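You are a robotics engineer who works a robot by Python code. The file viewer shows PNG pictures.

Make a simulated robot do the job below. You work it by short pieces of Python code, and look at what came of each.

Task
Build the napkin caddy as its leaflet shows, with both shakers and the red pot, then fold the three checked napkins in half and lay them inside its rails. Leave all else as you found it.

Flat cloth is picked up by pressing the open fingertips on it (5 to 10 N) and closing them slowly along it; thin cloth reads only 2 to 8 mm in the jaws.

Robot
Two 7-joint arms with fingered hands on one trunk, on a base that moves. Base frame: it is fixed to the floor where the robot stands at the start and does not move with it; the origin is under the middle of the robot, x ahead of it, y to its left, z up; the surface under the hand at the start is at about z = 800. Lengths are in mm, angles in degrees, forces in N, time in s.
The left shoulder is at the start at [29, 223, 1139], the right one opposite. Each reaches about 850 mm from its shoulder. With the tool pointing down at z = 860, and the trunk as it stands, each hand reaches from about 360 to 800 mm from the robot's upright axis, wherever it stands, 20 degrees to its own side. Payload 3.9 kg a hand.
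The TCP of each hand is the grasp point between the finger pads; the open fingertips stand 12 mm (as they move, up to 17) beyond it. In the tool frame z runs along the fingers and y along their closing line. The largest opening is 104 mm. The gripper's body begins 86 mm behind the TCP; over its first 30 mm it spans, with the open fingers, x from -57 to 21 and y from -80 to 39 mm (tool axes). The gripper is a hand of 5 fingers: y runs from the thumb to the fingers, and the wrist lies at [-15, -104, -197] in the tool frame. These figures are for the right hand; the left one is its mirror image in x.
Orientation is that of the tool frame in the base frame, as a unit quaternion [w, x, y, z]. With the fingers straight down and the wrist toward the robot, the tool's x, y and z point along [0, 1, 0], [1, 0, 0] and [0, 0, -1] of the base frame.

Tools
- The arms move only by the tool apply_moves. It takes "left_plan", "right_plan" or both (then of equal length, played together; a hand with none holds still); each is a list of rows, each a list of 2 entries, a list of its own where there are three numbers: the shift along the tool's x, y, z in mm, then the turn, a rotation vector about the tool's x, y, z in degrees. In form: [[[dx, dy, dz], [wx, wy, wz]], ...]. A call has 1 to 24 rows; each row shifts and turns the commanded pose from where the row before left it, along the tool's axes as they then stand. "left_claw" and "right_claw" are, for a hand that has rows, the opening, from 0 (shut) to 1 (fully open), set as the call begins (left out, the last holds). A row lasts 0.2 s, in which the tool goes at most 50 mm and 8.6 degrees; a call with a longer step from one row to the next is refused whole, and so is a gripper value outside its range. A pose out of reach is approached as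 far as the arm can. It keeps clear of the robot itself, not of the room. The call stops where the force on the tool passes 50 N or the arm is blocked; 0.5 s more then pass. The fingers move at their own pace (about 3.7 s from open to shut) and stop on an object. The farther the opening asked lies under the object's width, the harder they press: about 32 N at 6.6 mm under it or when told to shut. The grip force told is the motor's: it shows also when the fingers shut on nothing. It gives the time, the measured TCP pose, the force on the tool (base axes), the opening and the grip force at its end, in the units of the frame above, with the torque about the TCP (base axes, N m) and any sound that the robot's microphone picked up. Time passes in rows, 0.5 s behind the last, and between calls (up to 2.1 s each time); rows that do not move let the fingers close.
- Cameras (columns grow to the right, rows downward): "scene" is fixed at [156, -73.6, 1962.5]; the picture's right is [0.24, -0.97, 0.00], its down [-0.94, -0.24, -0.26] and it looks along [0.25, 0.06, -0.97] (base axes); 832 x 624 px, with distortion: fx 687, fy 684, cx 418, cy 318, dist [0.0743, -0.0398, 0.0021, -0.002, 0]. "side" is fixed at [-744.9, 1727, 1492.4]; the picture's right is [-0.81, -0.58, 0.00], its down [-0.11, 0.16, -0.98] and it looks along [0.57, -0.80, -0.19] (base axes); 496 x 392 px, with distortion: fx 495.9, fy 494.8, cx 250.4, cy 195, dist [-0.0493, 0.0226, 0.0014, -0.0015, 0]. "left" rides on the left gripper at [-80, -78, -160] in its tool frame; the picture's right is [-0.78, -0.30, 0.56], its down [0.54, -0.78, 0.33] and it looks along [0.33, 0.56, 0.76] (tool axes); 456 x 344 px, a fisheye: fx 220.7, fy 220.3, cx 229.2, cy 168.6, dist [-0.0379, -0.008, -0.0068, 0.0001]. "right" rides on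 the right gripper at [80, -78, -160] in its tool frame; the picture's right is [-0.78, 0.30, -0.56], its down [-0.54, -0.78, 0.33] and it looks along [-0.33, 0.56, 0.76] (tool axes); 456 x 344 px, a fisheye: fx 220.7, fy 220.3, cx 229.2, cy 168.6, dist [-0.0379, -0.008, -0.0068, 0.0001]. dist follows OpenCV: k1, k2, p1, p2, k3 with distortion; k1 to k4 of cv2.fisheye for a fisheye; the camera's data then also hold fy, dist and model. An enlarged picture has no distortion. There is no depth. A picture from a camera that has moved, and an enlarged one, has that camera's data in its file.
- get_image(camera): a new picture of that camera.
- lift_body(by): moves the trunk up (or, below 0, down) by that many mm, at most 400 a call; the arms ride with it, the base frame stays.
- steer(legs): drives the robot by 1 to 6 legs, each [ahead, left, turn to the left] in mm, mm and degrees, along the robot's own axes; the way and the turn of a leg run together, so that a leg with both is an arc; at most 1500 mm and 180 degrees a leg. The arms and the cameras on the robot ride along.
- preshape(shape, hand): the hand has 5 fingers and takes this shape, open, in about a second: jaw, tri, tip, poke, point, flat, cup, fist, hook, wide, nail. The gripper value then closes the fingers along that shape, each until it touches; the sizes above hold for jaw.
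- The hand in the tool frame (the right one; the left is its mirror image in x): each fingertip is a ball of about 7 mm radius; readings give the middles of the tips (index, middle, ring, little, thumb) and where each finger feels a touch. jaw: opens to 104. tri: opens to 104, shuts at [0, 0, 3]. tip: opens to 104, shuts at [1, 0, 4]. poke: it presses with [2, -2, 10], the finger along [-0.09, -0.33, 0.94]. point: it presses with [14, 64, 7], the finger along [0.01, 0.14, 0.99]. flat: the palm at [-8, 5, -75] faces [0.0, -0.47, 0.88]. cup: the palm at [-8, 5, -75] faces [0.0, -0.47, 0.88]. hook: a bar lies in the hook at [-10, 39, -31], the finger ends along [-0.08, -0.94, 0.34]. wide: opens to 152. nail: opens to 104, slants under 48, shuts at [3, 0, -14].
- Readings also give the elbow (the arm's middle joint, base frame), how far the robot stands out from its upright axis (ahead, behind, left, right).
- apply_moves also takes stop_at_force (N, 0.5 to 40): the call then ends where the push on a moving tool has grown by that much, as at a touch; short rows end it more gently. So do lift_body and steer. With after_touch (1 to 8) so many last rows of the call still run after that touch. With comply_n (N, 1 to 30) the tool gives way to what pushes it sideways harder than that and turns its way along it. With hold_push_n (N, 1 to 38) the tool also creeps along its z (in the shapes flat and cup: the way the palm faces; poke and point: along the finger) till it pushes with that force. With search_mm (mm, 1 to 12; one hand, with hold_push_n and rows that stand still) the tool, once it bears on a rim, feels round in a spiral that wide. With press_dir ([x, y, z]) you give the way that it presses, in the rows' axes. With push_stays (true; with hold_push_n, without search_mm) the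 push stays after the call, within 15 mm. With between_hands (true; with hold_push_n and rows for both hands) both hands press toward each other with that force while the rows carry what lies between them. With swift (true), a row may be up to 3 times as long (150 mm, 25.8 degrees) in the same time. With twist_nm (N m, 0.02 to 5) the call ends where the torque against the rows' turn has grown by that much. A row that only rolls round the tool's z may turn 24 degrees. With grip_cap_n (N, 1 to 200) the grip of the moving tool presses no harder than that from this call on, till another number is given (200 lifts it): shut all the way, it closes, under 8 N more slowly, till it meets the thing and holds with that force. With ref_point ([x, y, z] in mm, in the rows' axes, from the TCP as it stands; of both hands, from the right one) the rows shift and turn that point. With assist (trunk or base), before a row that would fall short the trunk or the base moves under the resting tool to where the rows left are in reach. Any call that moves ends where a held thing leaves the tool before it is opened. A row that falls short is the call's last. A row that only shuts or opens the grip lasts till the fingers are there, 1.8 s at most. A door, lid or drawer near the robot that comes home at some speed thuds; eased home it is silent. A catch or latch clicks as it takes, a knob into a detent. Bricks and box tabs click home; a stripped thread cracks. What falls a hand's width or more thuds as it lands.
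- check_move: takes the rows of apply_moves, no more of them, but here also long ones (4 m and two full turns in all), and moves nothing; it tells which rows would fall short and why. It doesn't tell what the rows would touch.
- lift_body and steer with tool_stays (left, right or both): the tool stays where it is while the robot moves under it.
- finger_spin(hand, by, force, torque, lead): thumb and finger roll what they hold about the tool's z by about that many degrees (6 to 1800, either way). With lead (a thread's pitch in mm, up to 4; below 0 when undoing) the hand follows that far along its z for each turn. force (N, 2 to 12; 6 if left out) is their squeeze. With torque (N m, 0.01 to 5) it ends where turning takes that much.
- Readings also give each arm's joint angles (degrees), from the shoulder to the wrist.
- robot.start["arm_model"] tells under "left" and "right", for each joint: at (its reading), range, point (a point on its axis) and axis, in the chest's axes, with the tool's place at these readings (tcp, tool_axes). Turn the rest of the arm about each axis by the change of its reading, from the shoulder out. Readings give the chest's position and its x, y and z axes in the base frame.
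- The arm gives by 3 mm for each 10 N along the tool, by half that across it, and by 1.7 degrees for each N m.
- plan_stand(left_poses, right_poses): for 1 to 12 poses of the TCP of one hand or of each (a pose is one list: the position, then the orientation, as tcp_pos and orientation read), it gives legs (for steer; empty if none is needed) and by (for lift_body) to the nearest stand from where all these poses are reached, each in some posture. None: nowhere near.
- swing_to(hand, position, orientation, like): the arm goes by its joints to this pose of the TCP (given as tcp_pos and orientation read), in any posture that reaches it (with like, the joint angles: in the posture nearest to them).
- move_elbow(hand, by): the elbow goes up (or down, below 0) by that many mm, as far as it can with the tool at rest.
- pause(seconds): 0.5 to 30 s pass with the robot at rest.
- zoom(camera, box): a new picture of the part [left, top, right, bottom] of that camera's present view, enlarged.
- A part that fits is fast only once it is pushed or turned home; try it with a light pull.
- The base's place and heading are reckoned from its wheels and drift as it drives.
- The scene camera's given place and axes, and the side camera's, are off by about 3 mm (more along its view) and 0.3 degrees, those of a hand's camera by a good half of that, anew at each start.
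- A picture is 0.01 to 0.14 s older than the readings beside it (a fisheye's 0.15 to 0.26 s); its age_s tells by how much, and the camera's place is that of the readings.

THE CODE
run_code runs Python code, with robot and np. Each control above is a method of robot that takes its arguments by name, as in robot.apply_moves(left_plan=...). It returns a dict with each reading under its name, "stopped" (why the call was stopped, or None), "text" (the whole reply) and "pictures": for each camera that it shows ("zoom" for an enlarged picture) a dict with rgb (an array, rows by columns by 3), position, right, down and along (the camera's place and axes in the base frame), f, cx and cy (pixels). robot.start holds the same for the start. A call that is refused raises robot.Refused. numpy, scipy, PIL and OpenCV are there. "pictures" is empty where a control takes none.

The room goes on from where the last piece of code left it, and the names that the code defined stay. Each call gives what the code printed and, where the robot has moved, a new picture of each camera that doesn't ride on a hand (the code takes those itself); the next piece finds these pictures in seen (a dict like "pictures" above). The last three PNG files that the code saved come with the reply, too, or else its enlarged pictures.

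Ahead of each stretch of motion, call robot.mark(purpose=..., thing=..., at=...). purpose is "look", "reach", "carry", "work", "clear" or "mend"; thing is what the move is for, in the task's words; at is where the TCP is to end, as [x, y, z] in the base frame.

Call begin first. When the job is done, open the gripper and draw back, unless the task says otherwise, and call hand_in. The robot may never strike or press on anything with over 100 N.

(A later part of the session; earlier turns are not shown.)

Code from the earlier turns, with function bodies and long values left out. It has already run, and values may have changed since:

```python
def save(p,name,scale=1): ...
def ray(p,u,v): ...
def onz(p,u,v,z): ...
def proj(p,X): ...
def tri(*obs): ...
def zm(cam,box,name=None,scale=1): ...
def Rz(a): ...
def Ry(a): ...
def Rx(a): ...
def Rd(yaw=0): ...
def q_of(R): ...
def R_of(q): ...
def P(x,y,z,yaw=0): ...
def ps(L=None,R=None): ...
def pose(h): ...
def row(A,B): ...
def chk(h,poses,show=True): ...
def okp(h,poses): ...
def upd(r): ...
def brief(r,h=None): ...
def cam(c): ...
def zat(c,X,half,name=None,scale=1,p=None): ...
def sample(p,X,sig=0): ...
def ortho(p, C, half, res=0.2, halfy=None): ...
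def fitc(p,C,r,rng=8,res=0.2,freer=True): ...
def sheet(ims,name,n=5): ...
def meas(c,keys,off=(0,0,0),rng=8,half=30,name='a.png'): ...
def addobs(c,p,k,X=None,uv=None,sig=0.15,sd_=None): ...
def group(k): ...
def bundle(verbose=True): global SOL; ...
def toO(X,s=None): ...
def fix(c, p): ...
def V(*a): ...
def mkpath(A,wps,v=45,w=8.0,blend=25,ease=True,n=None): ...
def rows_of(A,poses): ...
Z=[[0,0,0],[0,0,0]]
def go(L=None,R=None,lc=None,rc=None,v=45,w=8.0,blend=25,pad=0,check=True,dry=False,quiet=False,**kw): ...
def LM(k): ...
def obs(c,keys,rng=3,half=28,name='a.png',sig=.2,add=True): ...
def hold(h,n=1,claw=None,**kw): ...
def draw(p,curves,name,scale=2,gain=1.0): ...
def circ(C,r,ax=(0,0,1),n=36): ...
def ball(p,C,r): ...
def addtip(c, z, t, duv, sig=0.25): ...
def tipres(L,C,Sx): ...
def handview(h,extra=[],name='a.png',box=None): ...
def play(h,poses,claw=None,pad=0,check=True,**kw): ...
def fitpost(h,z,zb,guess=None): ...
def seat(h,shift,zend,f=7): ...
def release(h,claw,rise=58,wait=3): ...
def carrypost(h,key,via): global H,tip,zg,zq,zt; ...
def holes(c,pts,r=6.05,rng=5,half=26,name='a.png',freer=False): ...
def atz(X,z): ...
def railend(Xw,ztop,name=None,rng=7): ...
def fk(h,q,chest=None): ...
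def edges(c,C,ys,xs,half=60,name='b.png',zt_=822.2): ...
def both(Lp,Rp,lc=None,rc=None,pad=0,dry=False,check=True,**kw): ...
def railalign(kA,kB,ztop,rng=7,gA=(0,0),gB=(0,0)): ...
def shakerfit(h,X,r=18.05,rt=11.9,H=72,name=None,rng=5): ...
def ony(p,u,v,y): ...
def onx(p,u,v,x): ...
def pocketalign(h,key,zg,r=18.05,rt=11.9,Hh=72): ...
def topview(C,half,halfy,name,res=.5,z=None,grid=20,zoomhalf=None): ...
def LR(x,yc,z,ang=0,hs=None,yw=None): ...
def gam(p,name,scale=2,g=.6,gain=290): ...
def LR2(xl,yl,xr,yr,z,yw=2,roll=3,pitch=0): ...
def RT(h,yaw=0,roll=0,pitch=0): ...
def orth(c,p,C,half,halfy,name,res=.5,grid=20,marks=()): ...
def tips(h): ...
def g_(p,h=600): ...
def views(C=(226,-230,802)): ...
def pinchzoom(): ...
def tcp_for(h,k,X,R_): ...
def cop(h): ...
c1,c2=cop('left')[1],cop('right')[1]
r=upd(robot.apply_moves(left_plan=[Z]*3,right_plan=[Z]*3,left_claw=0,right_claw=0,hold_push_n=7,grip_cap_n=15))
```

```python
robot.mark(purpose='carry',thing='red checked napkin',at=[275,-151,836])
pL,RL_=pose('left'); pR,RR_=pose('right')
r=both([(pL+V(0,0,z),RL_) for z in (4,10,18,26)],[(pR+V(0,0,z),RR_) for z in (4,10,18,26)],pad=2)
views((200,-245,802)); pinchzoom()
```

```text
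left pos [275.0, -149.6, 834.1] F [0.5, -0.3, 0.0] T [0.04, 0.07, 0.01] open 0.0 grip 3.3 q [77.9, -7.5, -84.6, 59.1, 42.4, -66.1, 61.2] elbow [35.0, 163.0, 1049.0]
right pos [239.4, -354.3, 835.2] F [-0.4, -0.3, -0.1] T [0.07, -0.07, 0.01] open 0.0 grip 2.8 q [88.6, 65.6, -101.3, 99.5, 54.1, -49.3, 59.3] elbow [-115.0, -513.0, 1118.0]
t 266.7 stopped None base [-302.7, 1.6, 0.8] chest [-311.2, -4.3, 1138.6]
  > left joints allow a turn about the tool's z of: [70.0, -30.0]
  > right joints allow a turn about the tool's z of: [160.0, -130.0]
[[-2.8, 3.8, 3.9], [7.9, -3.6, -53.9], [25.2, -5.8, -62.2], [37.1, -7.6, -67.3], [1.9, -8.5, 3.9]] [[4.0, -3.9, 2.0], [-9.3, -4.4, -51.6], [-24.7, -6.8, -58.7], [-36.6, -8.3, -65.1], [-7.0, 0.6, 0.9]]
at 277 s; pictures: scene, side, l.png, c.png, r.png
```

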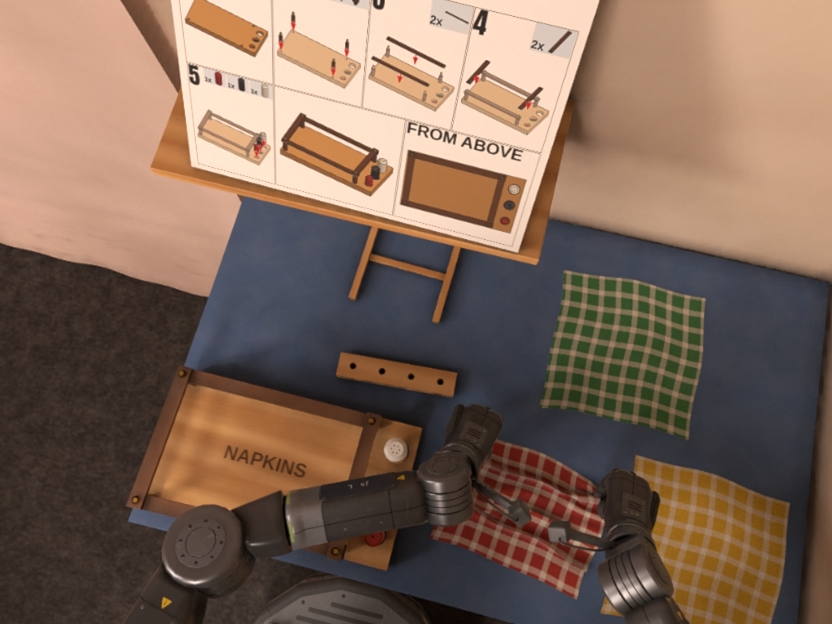

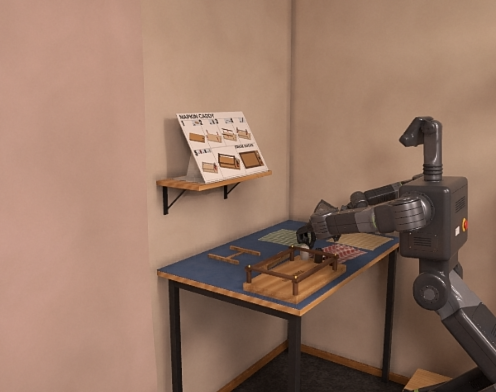

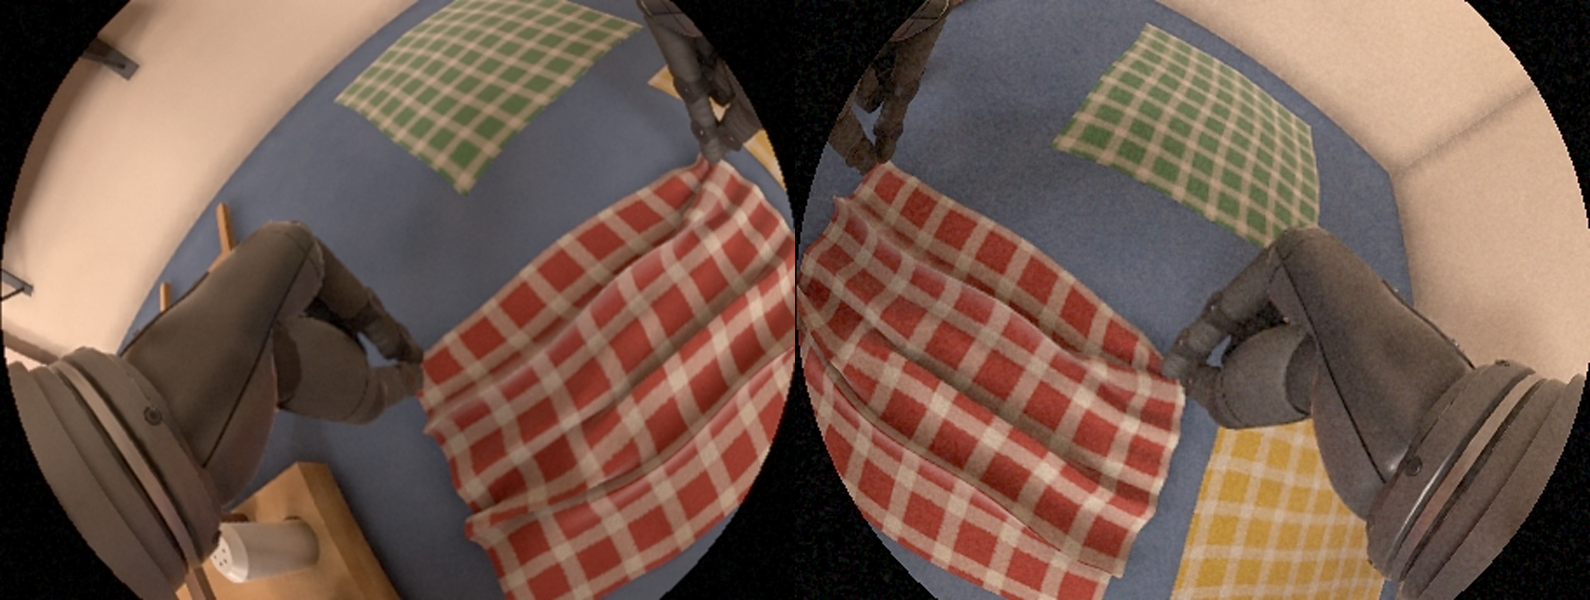

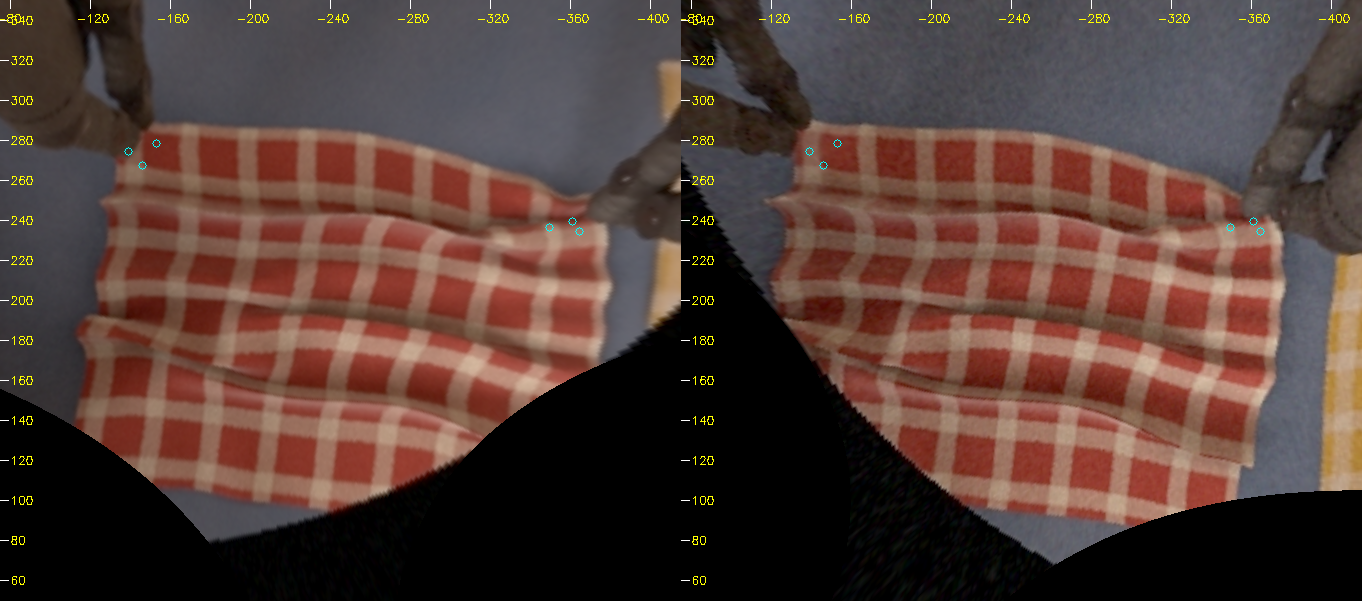

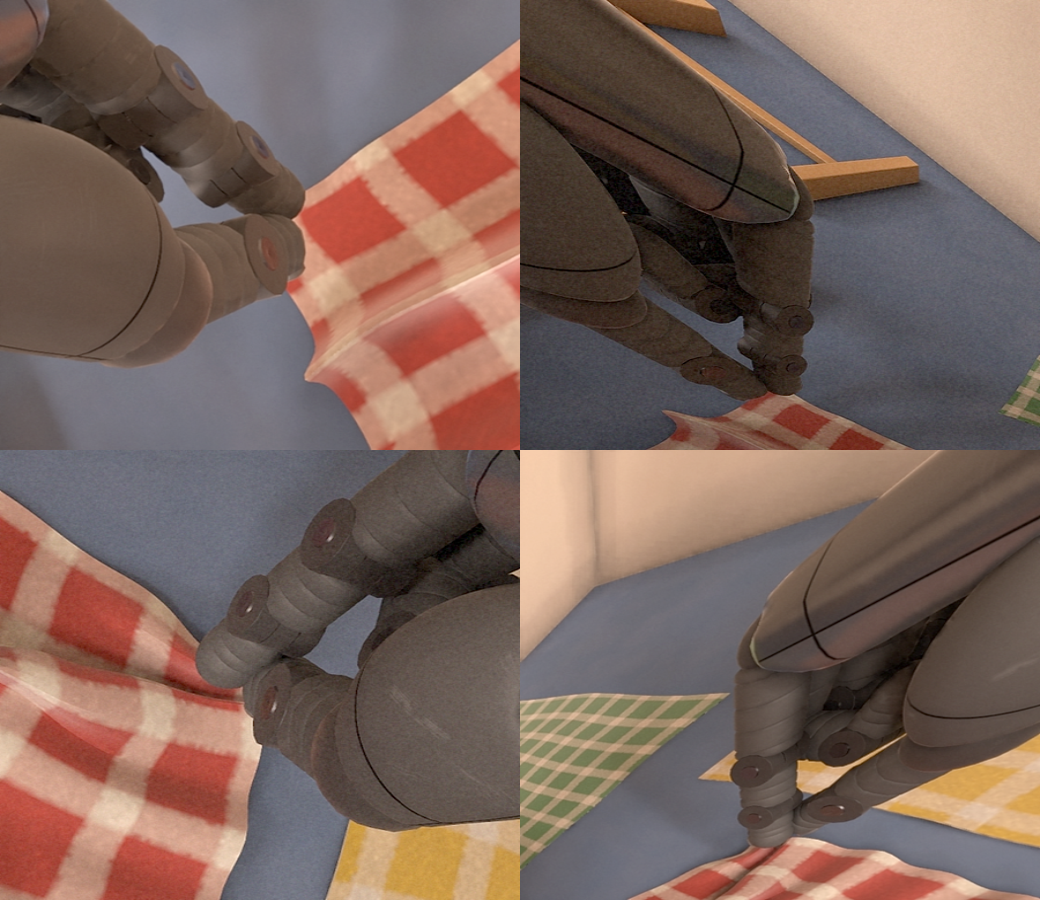

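```python
robot.mark(purpose='mend',thing='red checked napkin',at=[216,-143,818])
pL,RL_=pose('left'); pR,RR_=pose('right')
RL=RT('left',-9,2,5); RR=RT('right',-3,2,5)
def tcp_at(X,R_,t=(0,58,3)): return np.array(X,float)-R_@np.array(t,float)
tl=tcp_at([274,-152,812],RL); tr=tcp_at([237,-352,812],RR); print(tl,tr)
Lp=mkpath(pose('left'),[(atz((pL+tl)/2,845),RL),(tl+V(0,0,14),RL),(tl,RL)],v=10,blend=8,n=16)
Rp=mkpath(pose('right'),[(atz((pR+tr)/2,845),RR),(tr+V(0,0,14),RR),(tr,RR)],v=10,blend=8,n=16)
r=both(Lp,Rp,lc=1,rc=1,pad=2,grip_cap_n=200)
print(np.round(tips('left'),1),np.round(tips('right'),1))
views((200,-245,802))
```

```text
[ 217.23 -142.72  820.04] [ 179.55 -349.27  820.04]
left pos [217.4, -143.0, 819.5] F [0.4, 0.0, 0.2] T [0.02, 0.06, 0.01] open 98.3 grip 0.0 q [75.9, -4.2, -86.1, 71.6, 41.7, -74.8, 70.5] elbow [34.0, 181.0, 1037.0]
right pos [179.6, -349.7, 820.1] F [-0.3, -0.1, 0.0] T [0.05, -0.05, 0.0] open 99.2 grip 0.0 q [86.8, 71.8, -101.8, 108.3, 55.7, -50.2, 54.9] elbow [-148.0, -528.0, 1117.0]
t 281.4 stopped None base [-302.7, 1.6, 0.8] chest [-311.6, -4.3, 1138.6]
  > left joints allow a turn about the tool's z of: [100.0, -40.0]
  > right joints allow a turn about the tool's z of: [140.0, -190.0]
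[[-0.8, 57.1, 3.3], [9.0, -4.1, -46.9], [24.6, -7.7, -55.6], [37.4, -7.6, -62.2], [-0.2, -59.8, 1.0]] [[0.0, 59.0, 2.1], [-9.7, -4.8, -47.2], [-24.9, -7.4, -54.6], [-36.6, -8.4, -61.5], [-0.7, -59.3, 1.6]]
[[ 273.2 -152.9  811.5]
 [ 218.8 -132.5  866.2]
 [ 158.4 -133.7  823.4]] [[ 238.1 -352.6  813. ]
 [ 178.3 -360.7  867.2]
 [ 120.4 -347.4  823.6]]
at 281 s; pictures: scene, side, l.png, c.png
```

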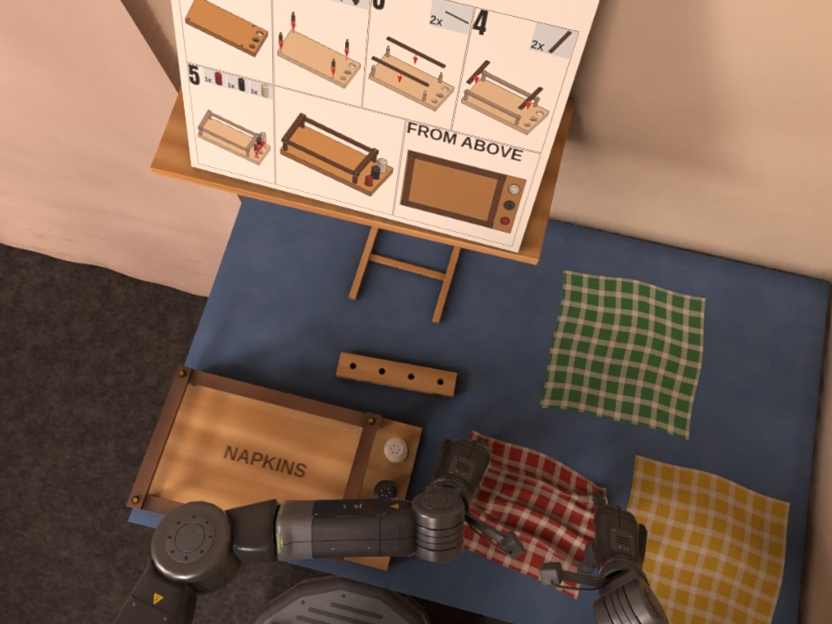

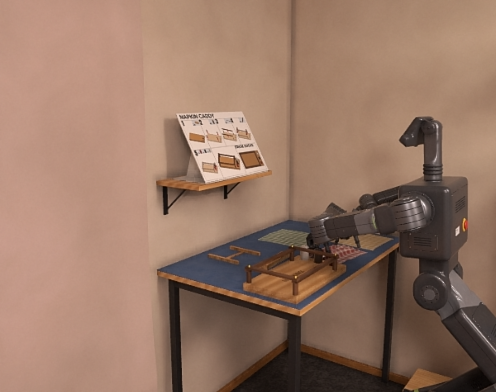

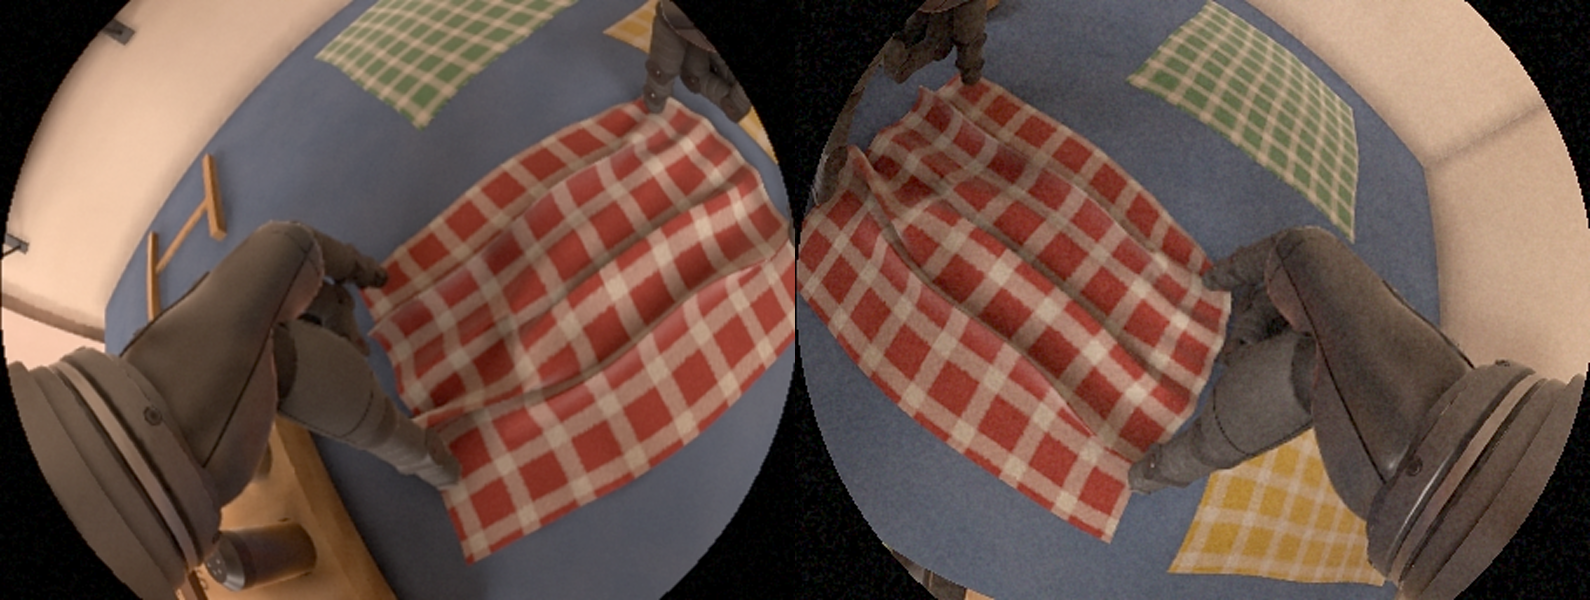

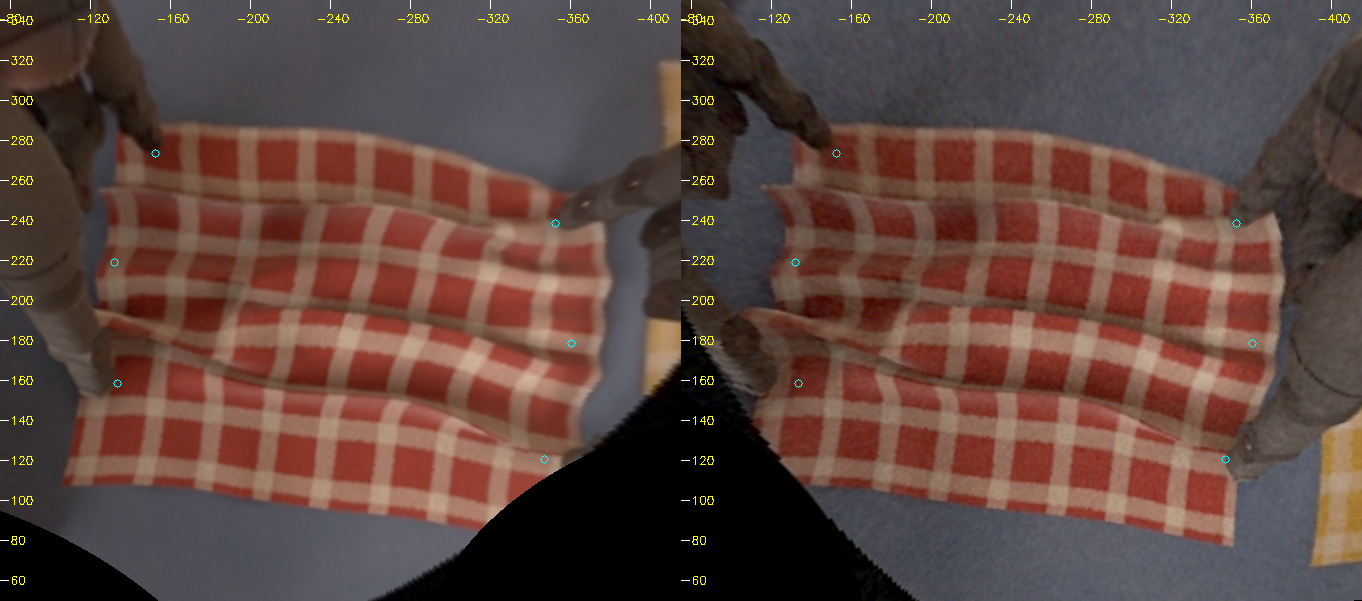

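```python
pL,RL_=pose('left'); pR,RR_=pose('right')
fr=[0,0,0,0,.06,.19,.34,.5,.66,.81,.94,1,1]
Lp=[(pL+V(2+64*f,6*f,-2),RL_) for f in fr]; Rp=[(pR+V(5+90*f,4*f,-3),RR_) for f in fr]
robot.mark(purpose='mend',thing='red checked napkin',at=[283,-137,815])
r=both(Lp,Rp,pad=1,hold_push_n=4)
print(np.round(tips('left'),1),np.round(tips('right'),1))
topview([226,-245,803],150,170,'r.png',res=.5)
views((226,-245,802))
```

```text
left pos [282.1, -137.9, 812.8] F [-0.6, -1.0, 5.0] T [-0.04, -0.22, -0.06] open 98.9 grip 0.0 q [76.4, -9.4, -83.3, 51.9, 44.3, -65.7, 58.3] elbow [31.0, 152.0, 1042.0]
right pos [274.2, -344.8, 812.2] F [-1.4, -0.1, 4.4] T [0.03, -0.28, 0.0] open 99.2 grip 0.1 q [85.2, 57.4, -98.7, 85.9, 64.2, -46.9, 45.0] elbow [-77.0, -487.0, 1104.0]
t 284.8 stopped None base [-302.7, 1.6, 0.8] chest [-312.6, -3.8, 1138.6]
  > left joints allow a turn about the tool's z of: [60.0, -30.0]
  > right joints allow a turn about the tool's z of: [120.0, -90.0]
[[0.3, 57.7, 1.4], [9.0, -4.1, -46.9], [24.6, -7.7, -55.6], [37.4, -7.6, -62.2], [-0.2, -59.8, 1.0]] [[0.0, 59.0, 2.1], [-9.7, -4.8, -47.2], [-24.9, -7.4, -54.6], [-36.6, -8.4, -61.5], [-0.7, -59.3, 1.6]]
[[ 338.8 -146.8  807.1]
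 [ 283.2 -127.3  859.5]
 [ 223.1 -128.6  816.3]] [[ 332.8 -347.7  805.6]
 [ 272.5 -355.9  859.3]
 [ 215.  -342.4  815.2]]
at 285 s; pictures: scene, side, r.png, l.png, c.png
```

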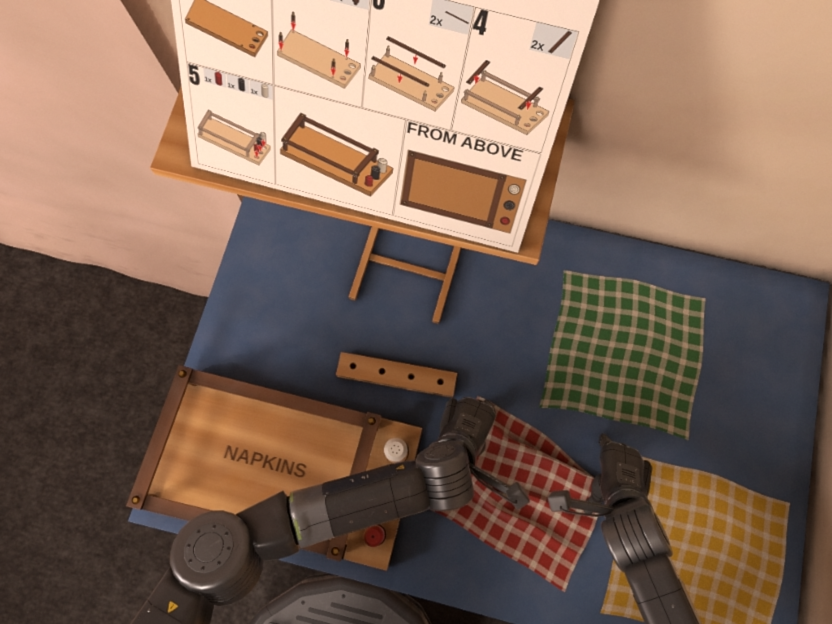

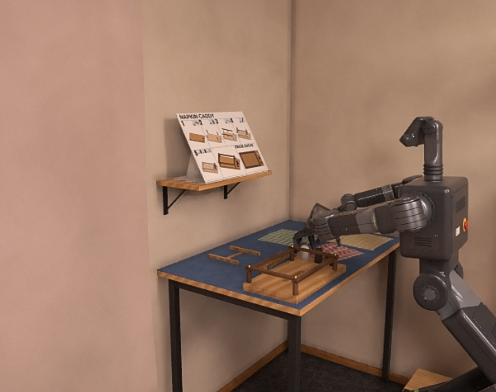

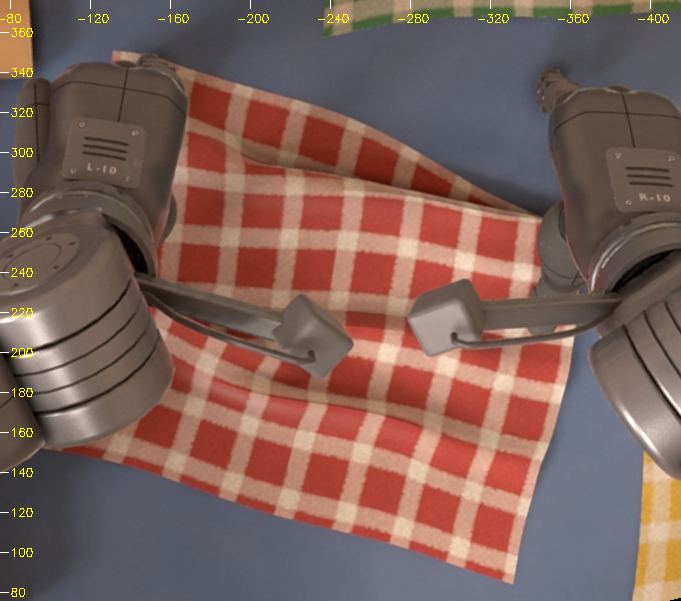

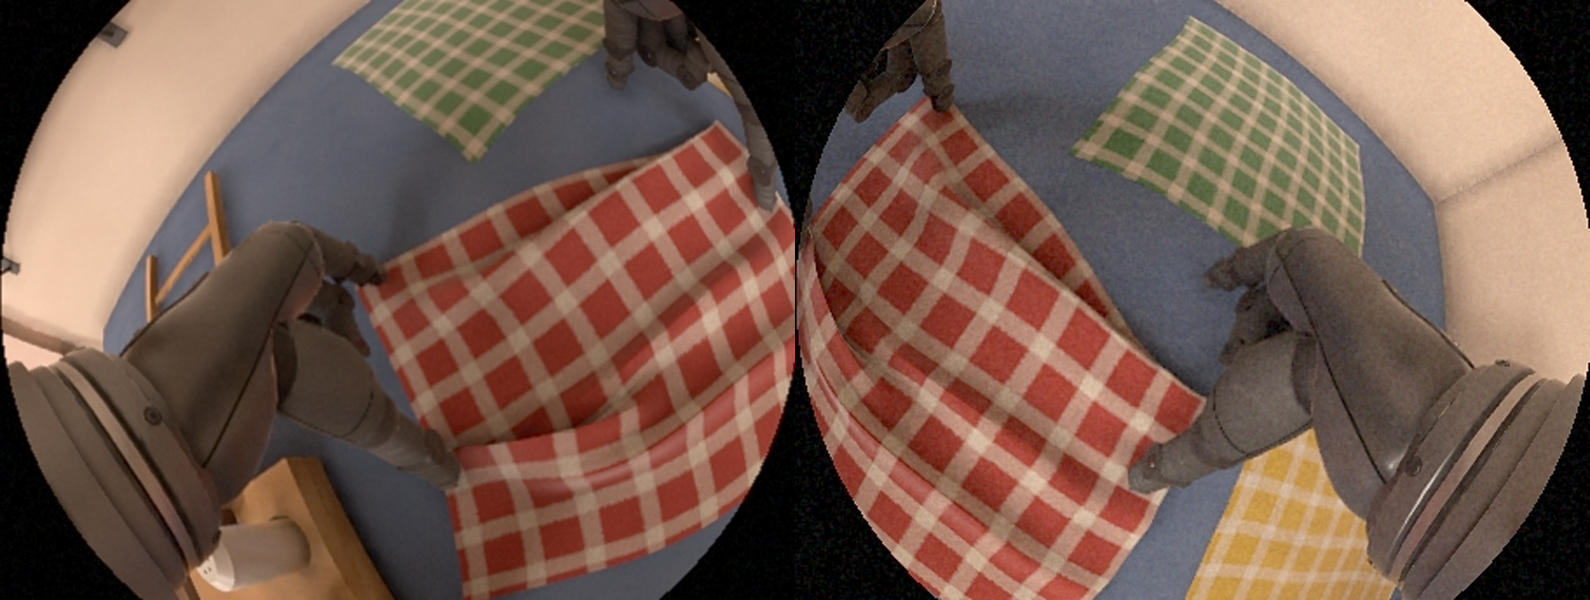

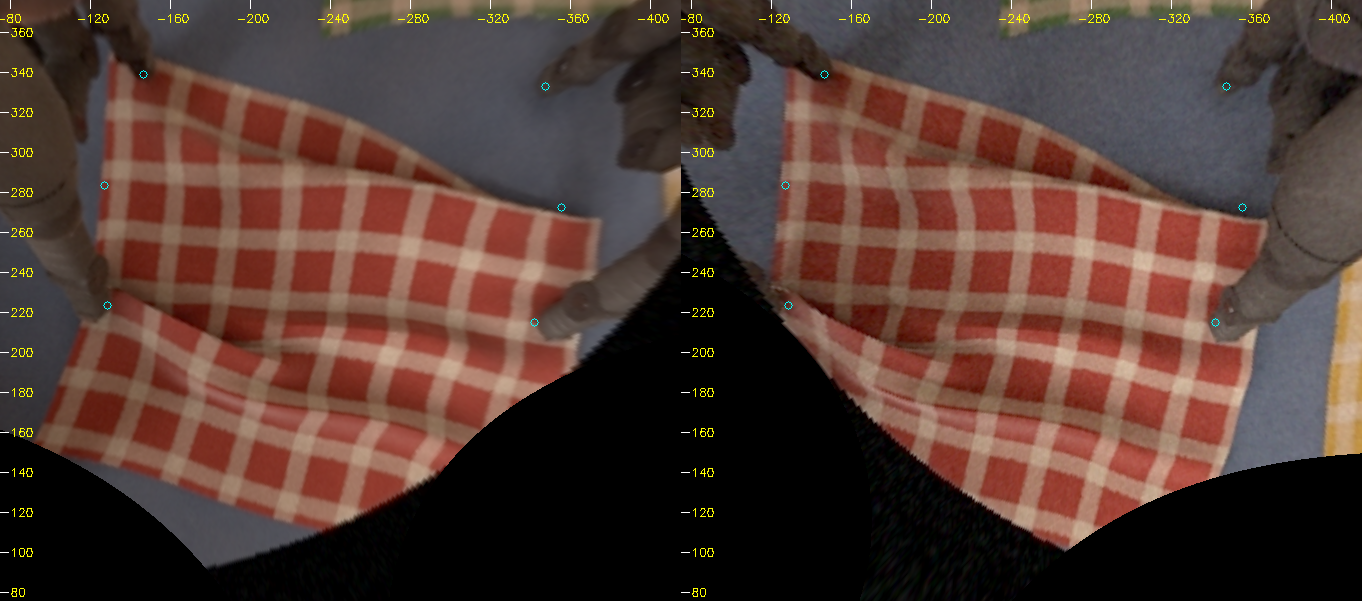

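```python
for h in ('left','right'):
    print(h,[j['range'] for j in robot.start['arm_model'][h]['joints']] if 'joints' in robot.start['arm_model'][h] else robot.start['arm_model'][h].keys())
TH=(0,-59.5,1.5)
RL=RT('left',-8,5,-13); RR=RT('right',2,5,-13)
a0=tcp_at([170,-119,812],RL,TH); b0=tcp_at([109,-315,812],RR,TH)
a1=a0+V(-92,-3,-4); b1=b0+V(-74,-6,-4)
for a,b in ((a0,b0),(a1,b1)):
    print(a,b,np.linalg.norm(a+RL@V(-80,-78,-160)-b-RR@V(80,-78,-160)))
pL,RL_=pose('left'); pR,RR_=pose('right')
L=[(pL+V(-4,0,32),RL_),(a0+V(0,0,22),RL),(a0,RL),(a1,RL)]
R=[(pR+V(-4,0,32),RR_),(b0+V(0,0,22),RR),(b0,RR),(b1,RR)]
go(L=L,R=R,dry=True,v=25)
```

```text
left dict_keys(['at', 'range', 'point', 'axis', 'slides', 'tcp', 'tool_axes'])
right dict_keys(['at', 'range', 'point', 'axis', 'slides', 'tcp', 'tool_axes'])
[ 227.26 -125.74  826.79] [ 166.65 -314.28  826.79] 91.51660605069726
[ 135.26 -128.74  822.79] [  92.65 -320.28  822.79] 84.7599398296395
CHECK 11 every row is in reach
left fingertips at the last pose, as now bent (base frame): [[192.0, -135.0, 832.0], [123.0, -113.0, 865.0], [121.0, -96.0, 872.0], [120.0, -84.0, 877.0], [78.0, -121.0, 807.0]]
right fingertips at the last pose, as now bent (base frame): [[151.0, -320.0, 833.0], [78.0, -335.0, 866.0], [74.0, -351.0, 872.0], [73.0, -363.0, 877.0], [35.0, -322.0, 807.0]]
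at 285 s; pictures: scene, side
```

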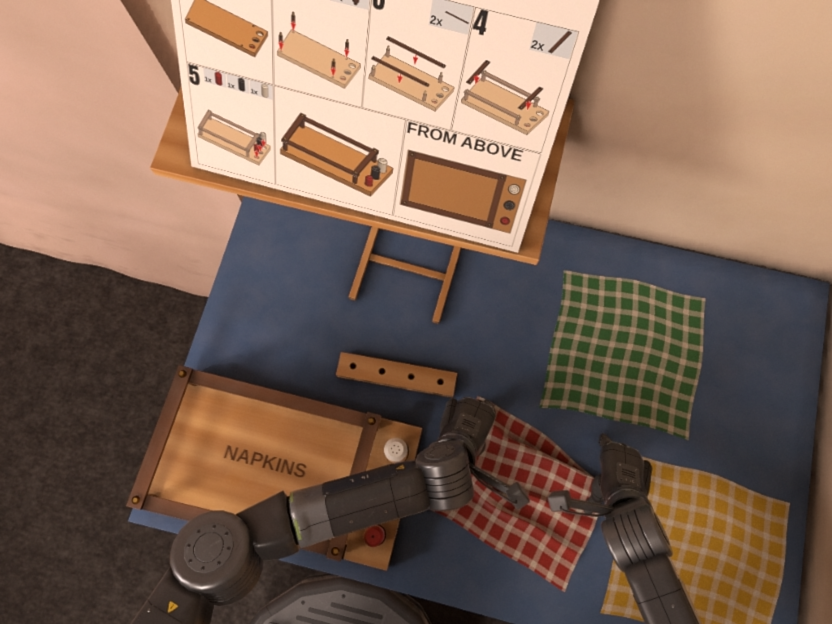

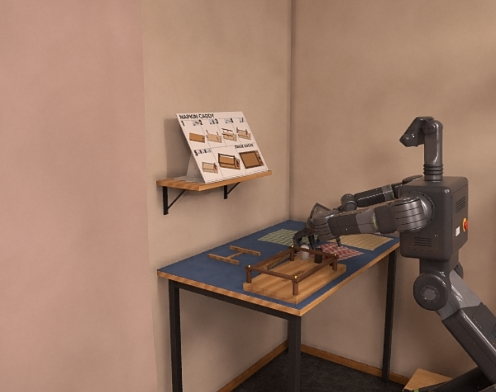

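```python
RL=RT('left',-8,1,-11); RR=RT('right',2,3,-11)
a0=tcp_at([170,-119,813],RL,TH); b0=tcp_at([109,-315,813],RR,TH)
robot.mark(purpose='mend',thing='red checked napkin',at=list(np.round(a0)))
L=[(pL+V(-4,0,32),RL_),(a0+V(0,0,26),RL),(a0,RL)]
R=[(pR+V(-4,0,32),RR_),(b0+V(0,0,26),RR),(b0,RR)]
r=go(L=L,R=R,v=22,blend=10,pad=2)
print(np.round(tips('left'),1),np.round(tips('right'),1))
topview([216,-235,803],150,170,'r.png',res=.5)
views((216,-235,802))
```

```text
left pos [228.5, -125.8, 824.1] F [0.2, 0.0, 0.1] T [0.0, 0.03, 0.01] open 93.4 grip 0.1 q [76.1, 0.5, -93.0, 82.6, 25.3, -74.6, 84.1] elbow [36.0, 209.0, 1034.0]
right pos [166.6, -314.3, 824.3] F [-0.4, -0.5, 0.0] T [0.1, -0.08, 0.04] open 94.0 grip 0.0 q [74.8, 76.8, -96.1, 120.5, 25.5, -43.1, 74.4] elbow [-179.0, -538.0, 1103.0]
t 287.4 stopped None base [-302.7, 1.6, 0.8] chest [-311.8, -4.1, 1138.1]
  > left joints allow a turn about the tool's z of: [60.0, -60.0]
  > right joints allow a turn about the tool's z of: [120.0, -20.0]
[[ 285.6 -133.2  832.8]
 [ 217.5 -114.6  869.4]
 [ 170.4 -118.   812.4]] [[ 225.  -312.7  833.1]
 [ 153.6 -326.8  869.3]
 [ 108.6 -316.4  811.8]]
at 290 s; pictures: scene, side, r.png, l.png, c.png
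```

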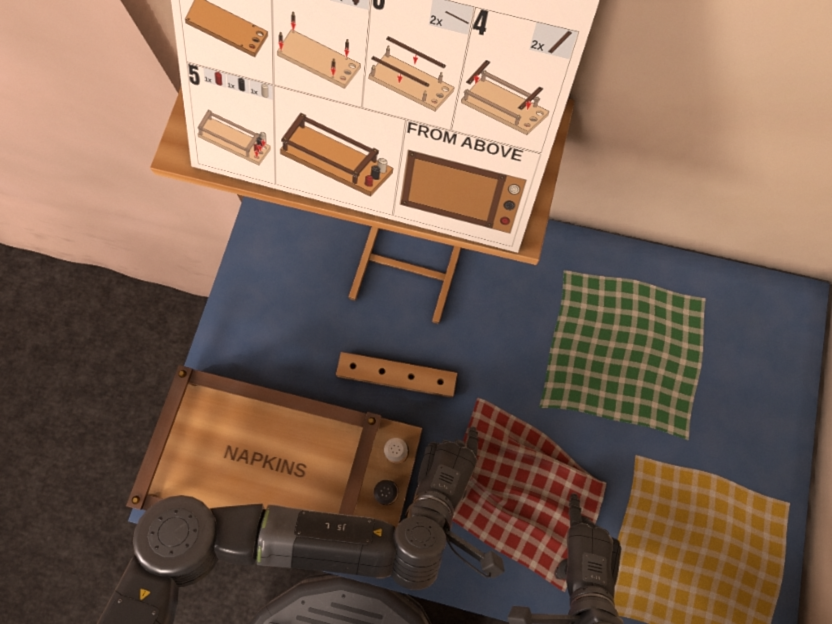

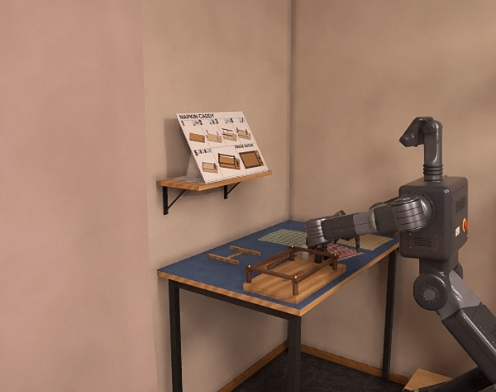

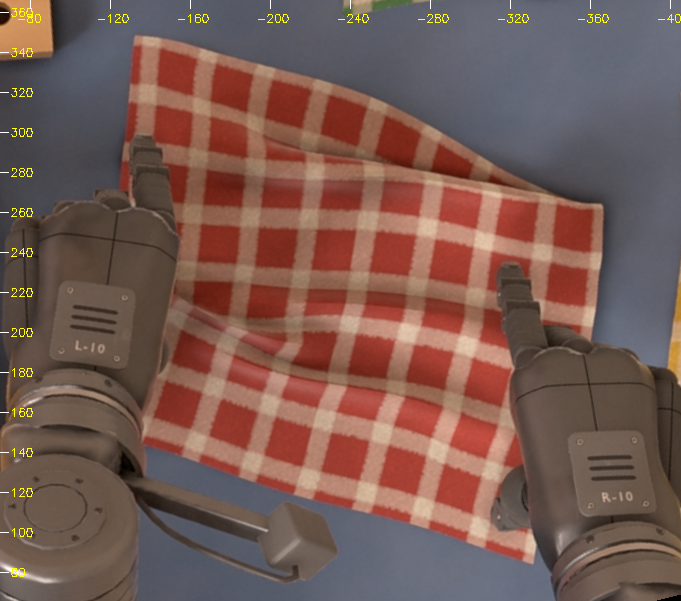

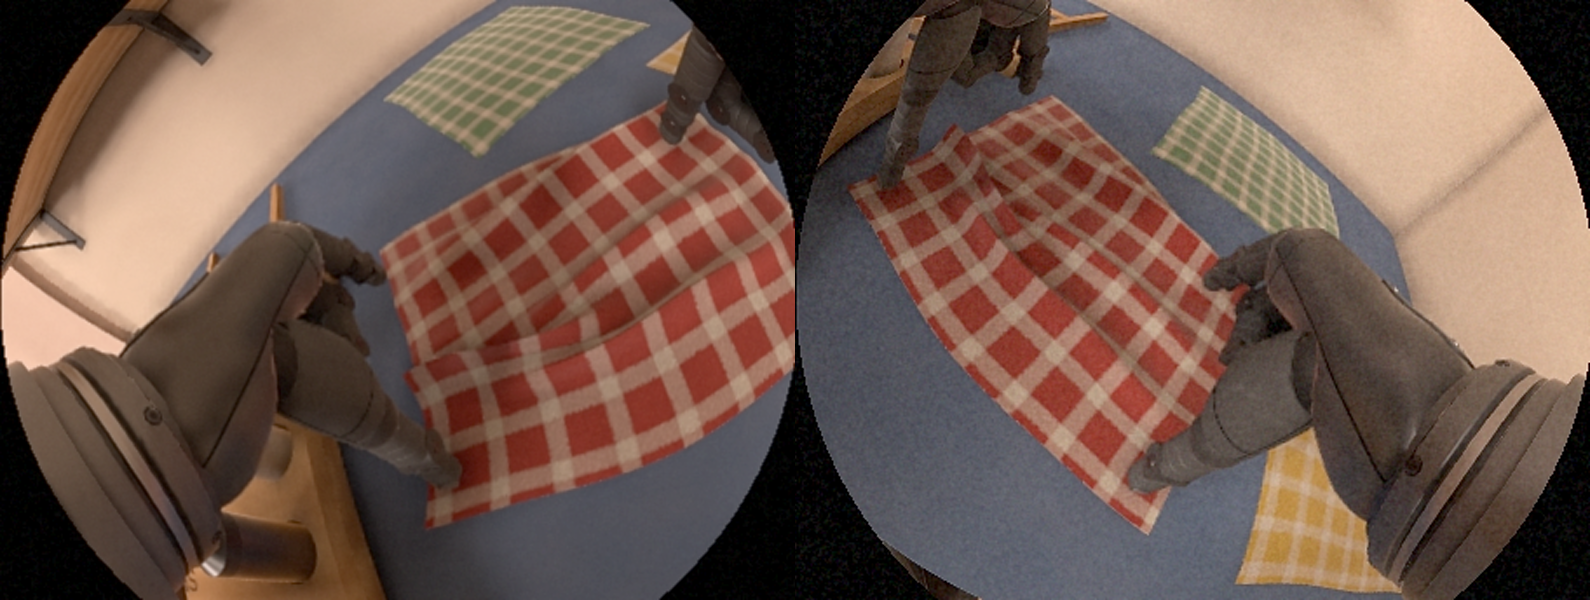

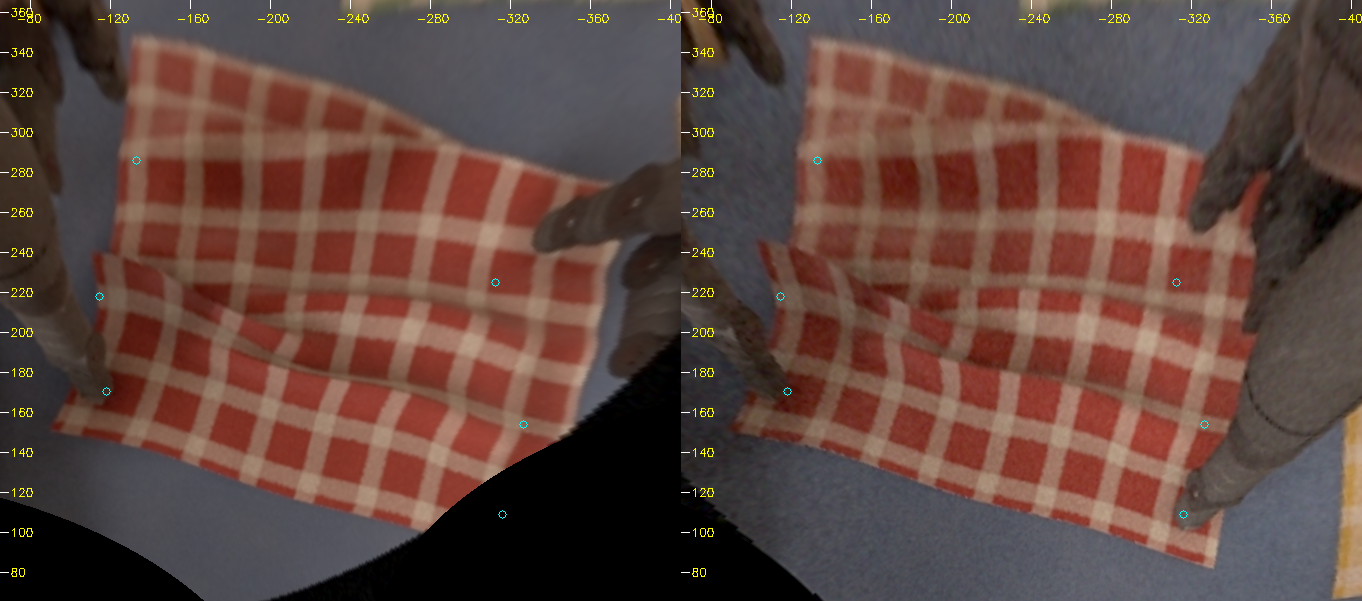

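```python
pL,RL_=pose('left'); pR,RR_=pose('right')
fr=[0,0,0,0,.06,.19,.34,.5,.66,.81,.94,1,1]
Lp=[(pL+V(-90*f,-2*f,-2.5),RL_) for f in fr]; Rp=[(pR+V(-74*f,-2*f,-2.5),RR_) for f in fr]
robot.mark(purpose='mend',thing='red checked napkin',at=[138,-128,819])
r=both(Lp,Rp,pad=1,hold_push_n=4)
print(np.round(tips('left'),1),np.round(tips('right'),1))
topview([166,-235,803],160,170,'r.png',res=.5)
views((166,-235,802))
```

```text
left pos [141.6, -127.6, 818.6] F [5.2, 0.6, 7.4] T [0.08, 0.4, -0.06] open 93.4 grip 0.1 q [71.5, 1.2, -94.2, 98.1, 19.8, -88.1, 91.2] elbow [27.0, 212.0, 1009.0]
right pos [94.3, -315.9, 818.8] F [1.9, -0.3, 3.6] T [0.14, 0.08, 0.02] open 94.2 grip 0.0 q [68.1, 86.1, -96.4, 132.2, 14.7, -44.0, 81.5] elbow [-230.0, -549.0, 1115.0]
t 294.7 stopped None base [-302.8, 1.7, 0.7] chest [-312.3, -3.5, 1138.1]
  > left joints allow a turn about the tool's z of: [70.0, -80.0]
  > right joints allow a turn about the tool's z of: [110.0, -20.0]
[[0.5, 58.2, 1.7], [9.0, -4.1, -46.9], [24.6, -7.7, -55.6], [37.4, -7.6, -62.2], [-1.1, -57.6, 1.8]] [[0.0, 59.0, 2.1], [-9.7, -4.8, -47.2], [-24.9, -7.4, -54.6], [-36.6, -8.4, -61.5], [3.1, -61.1, -0.2]]
[[ 198.7 -134.8  827.2]
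 [ 130.7 -116.4  863.9]
 [  85.6 -121.2  806.7]] [[ 152.7 -314.4  827.4]
 [  81.4 -328.5  863.8]
 [  34.1 -314.2  808.1]]
at 298 s; pictures: scene, side, r.png, l.png, c.png
```

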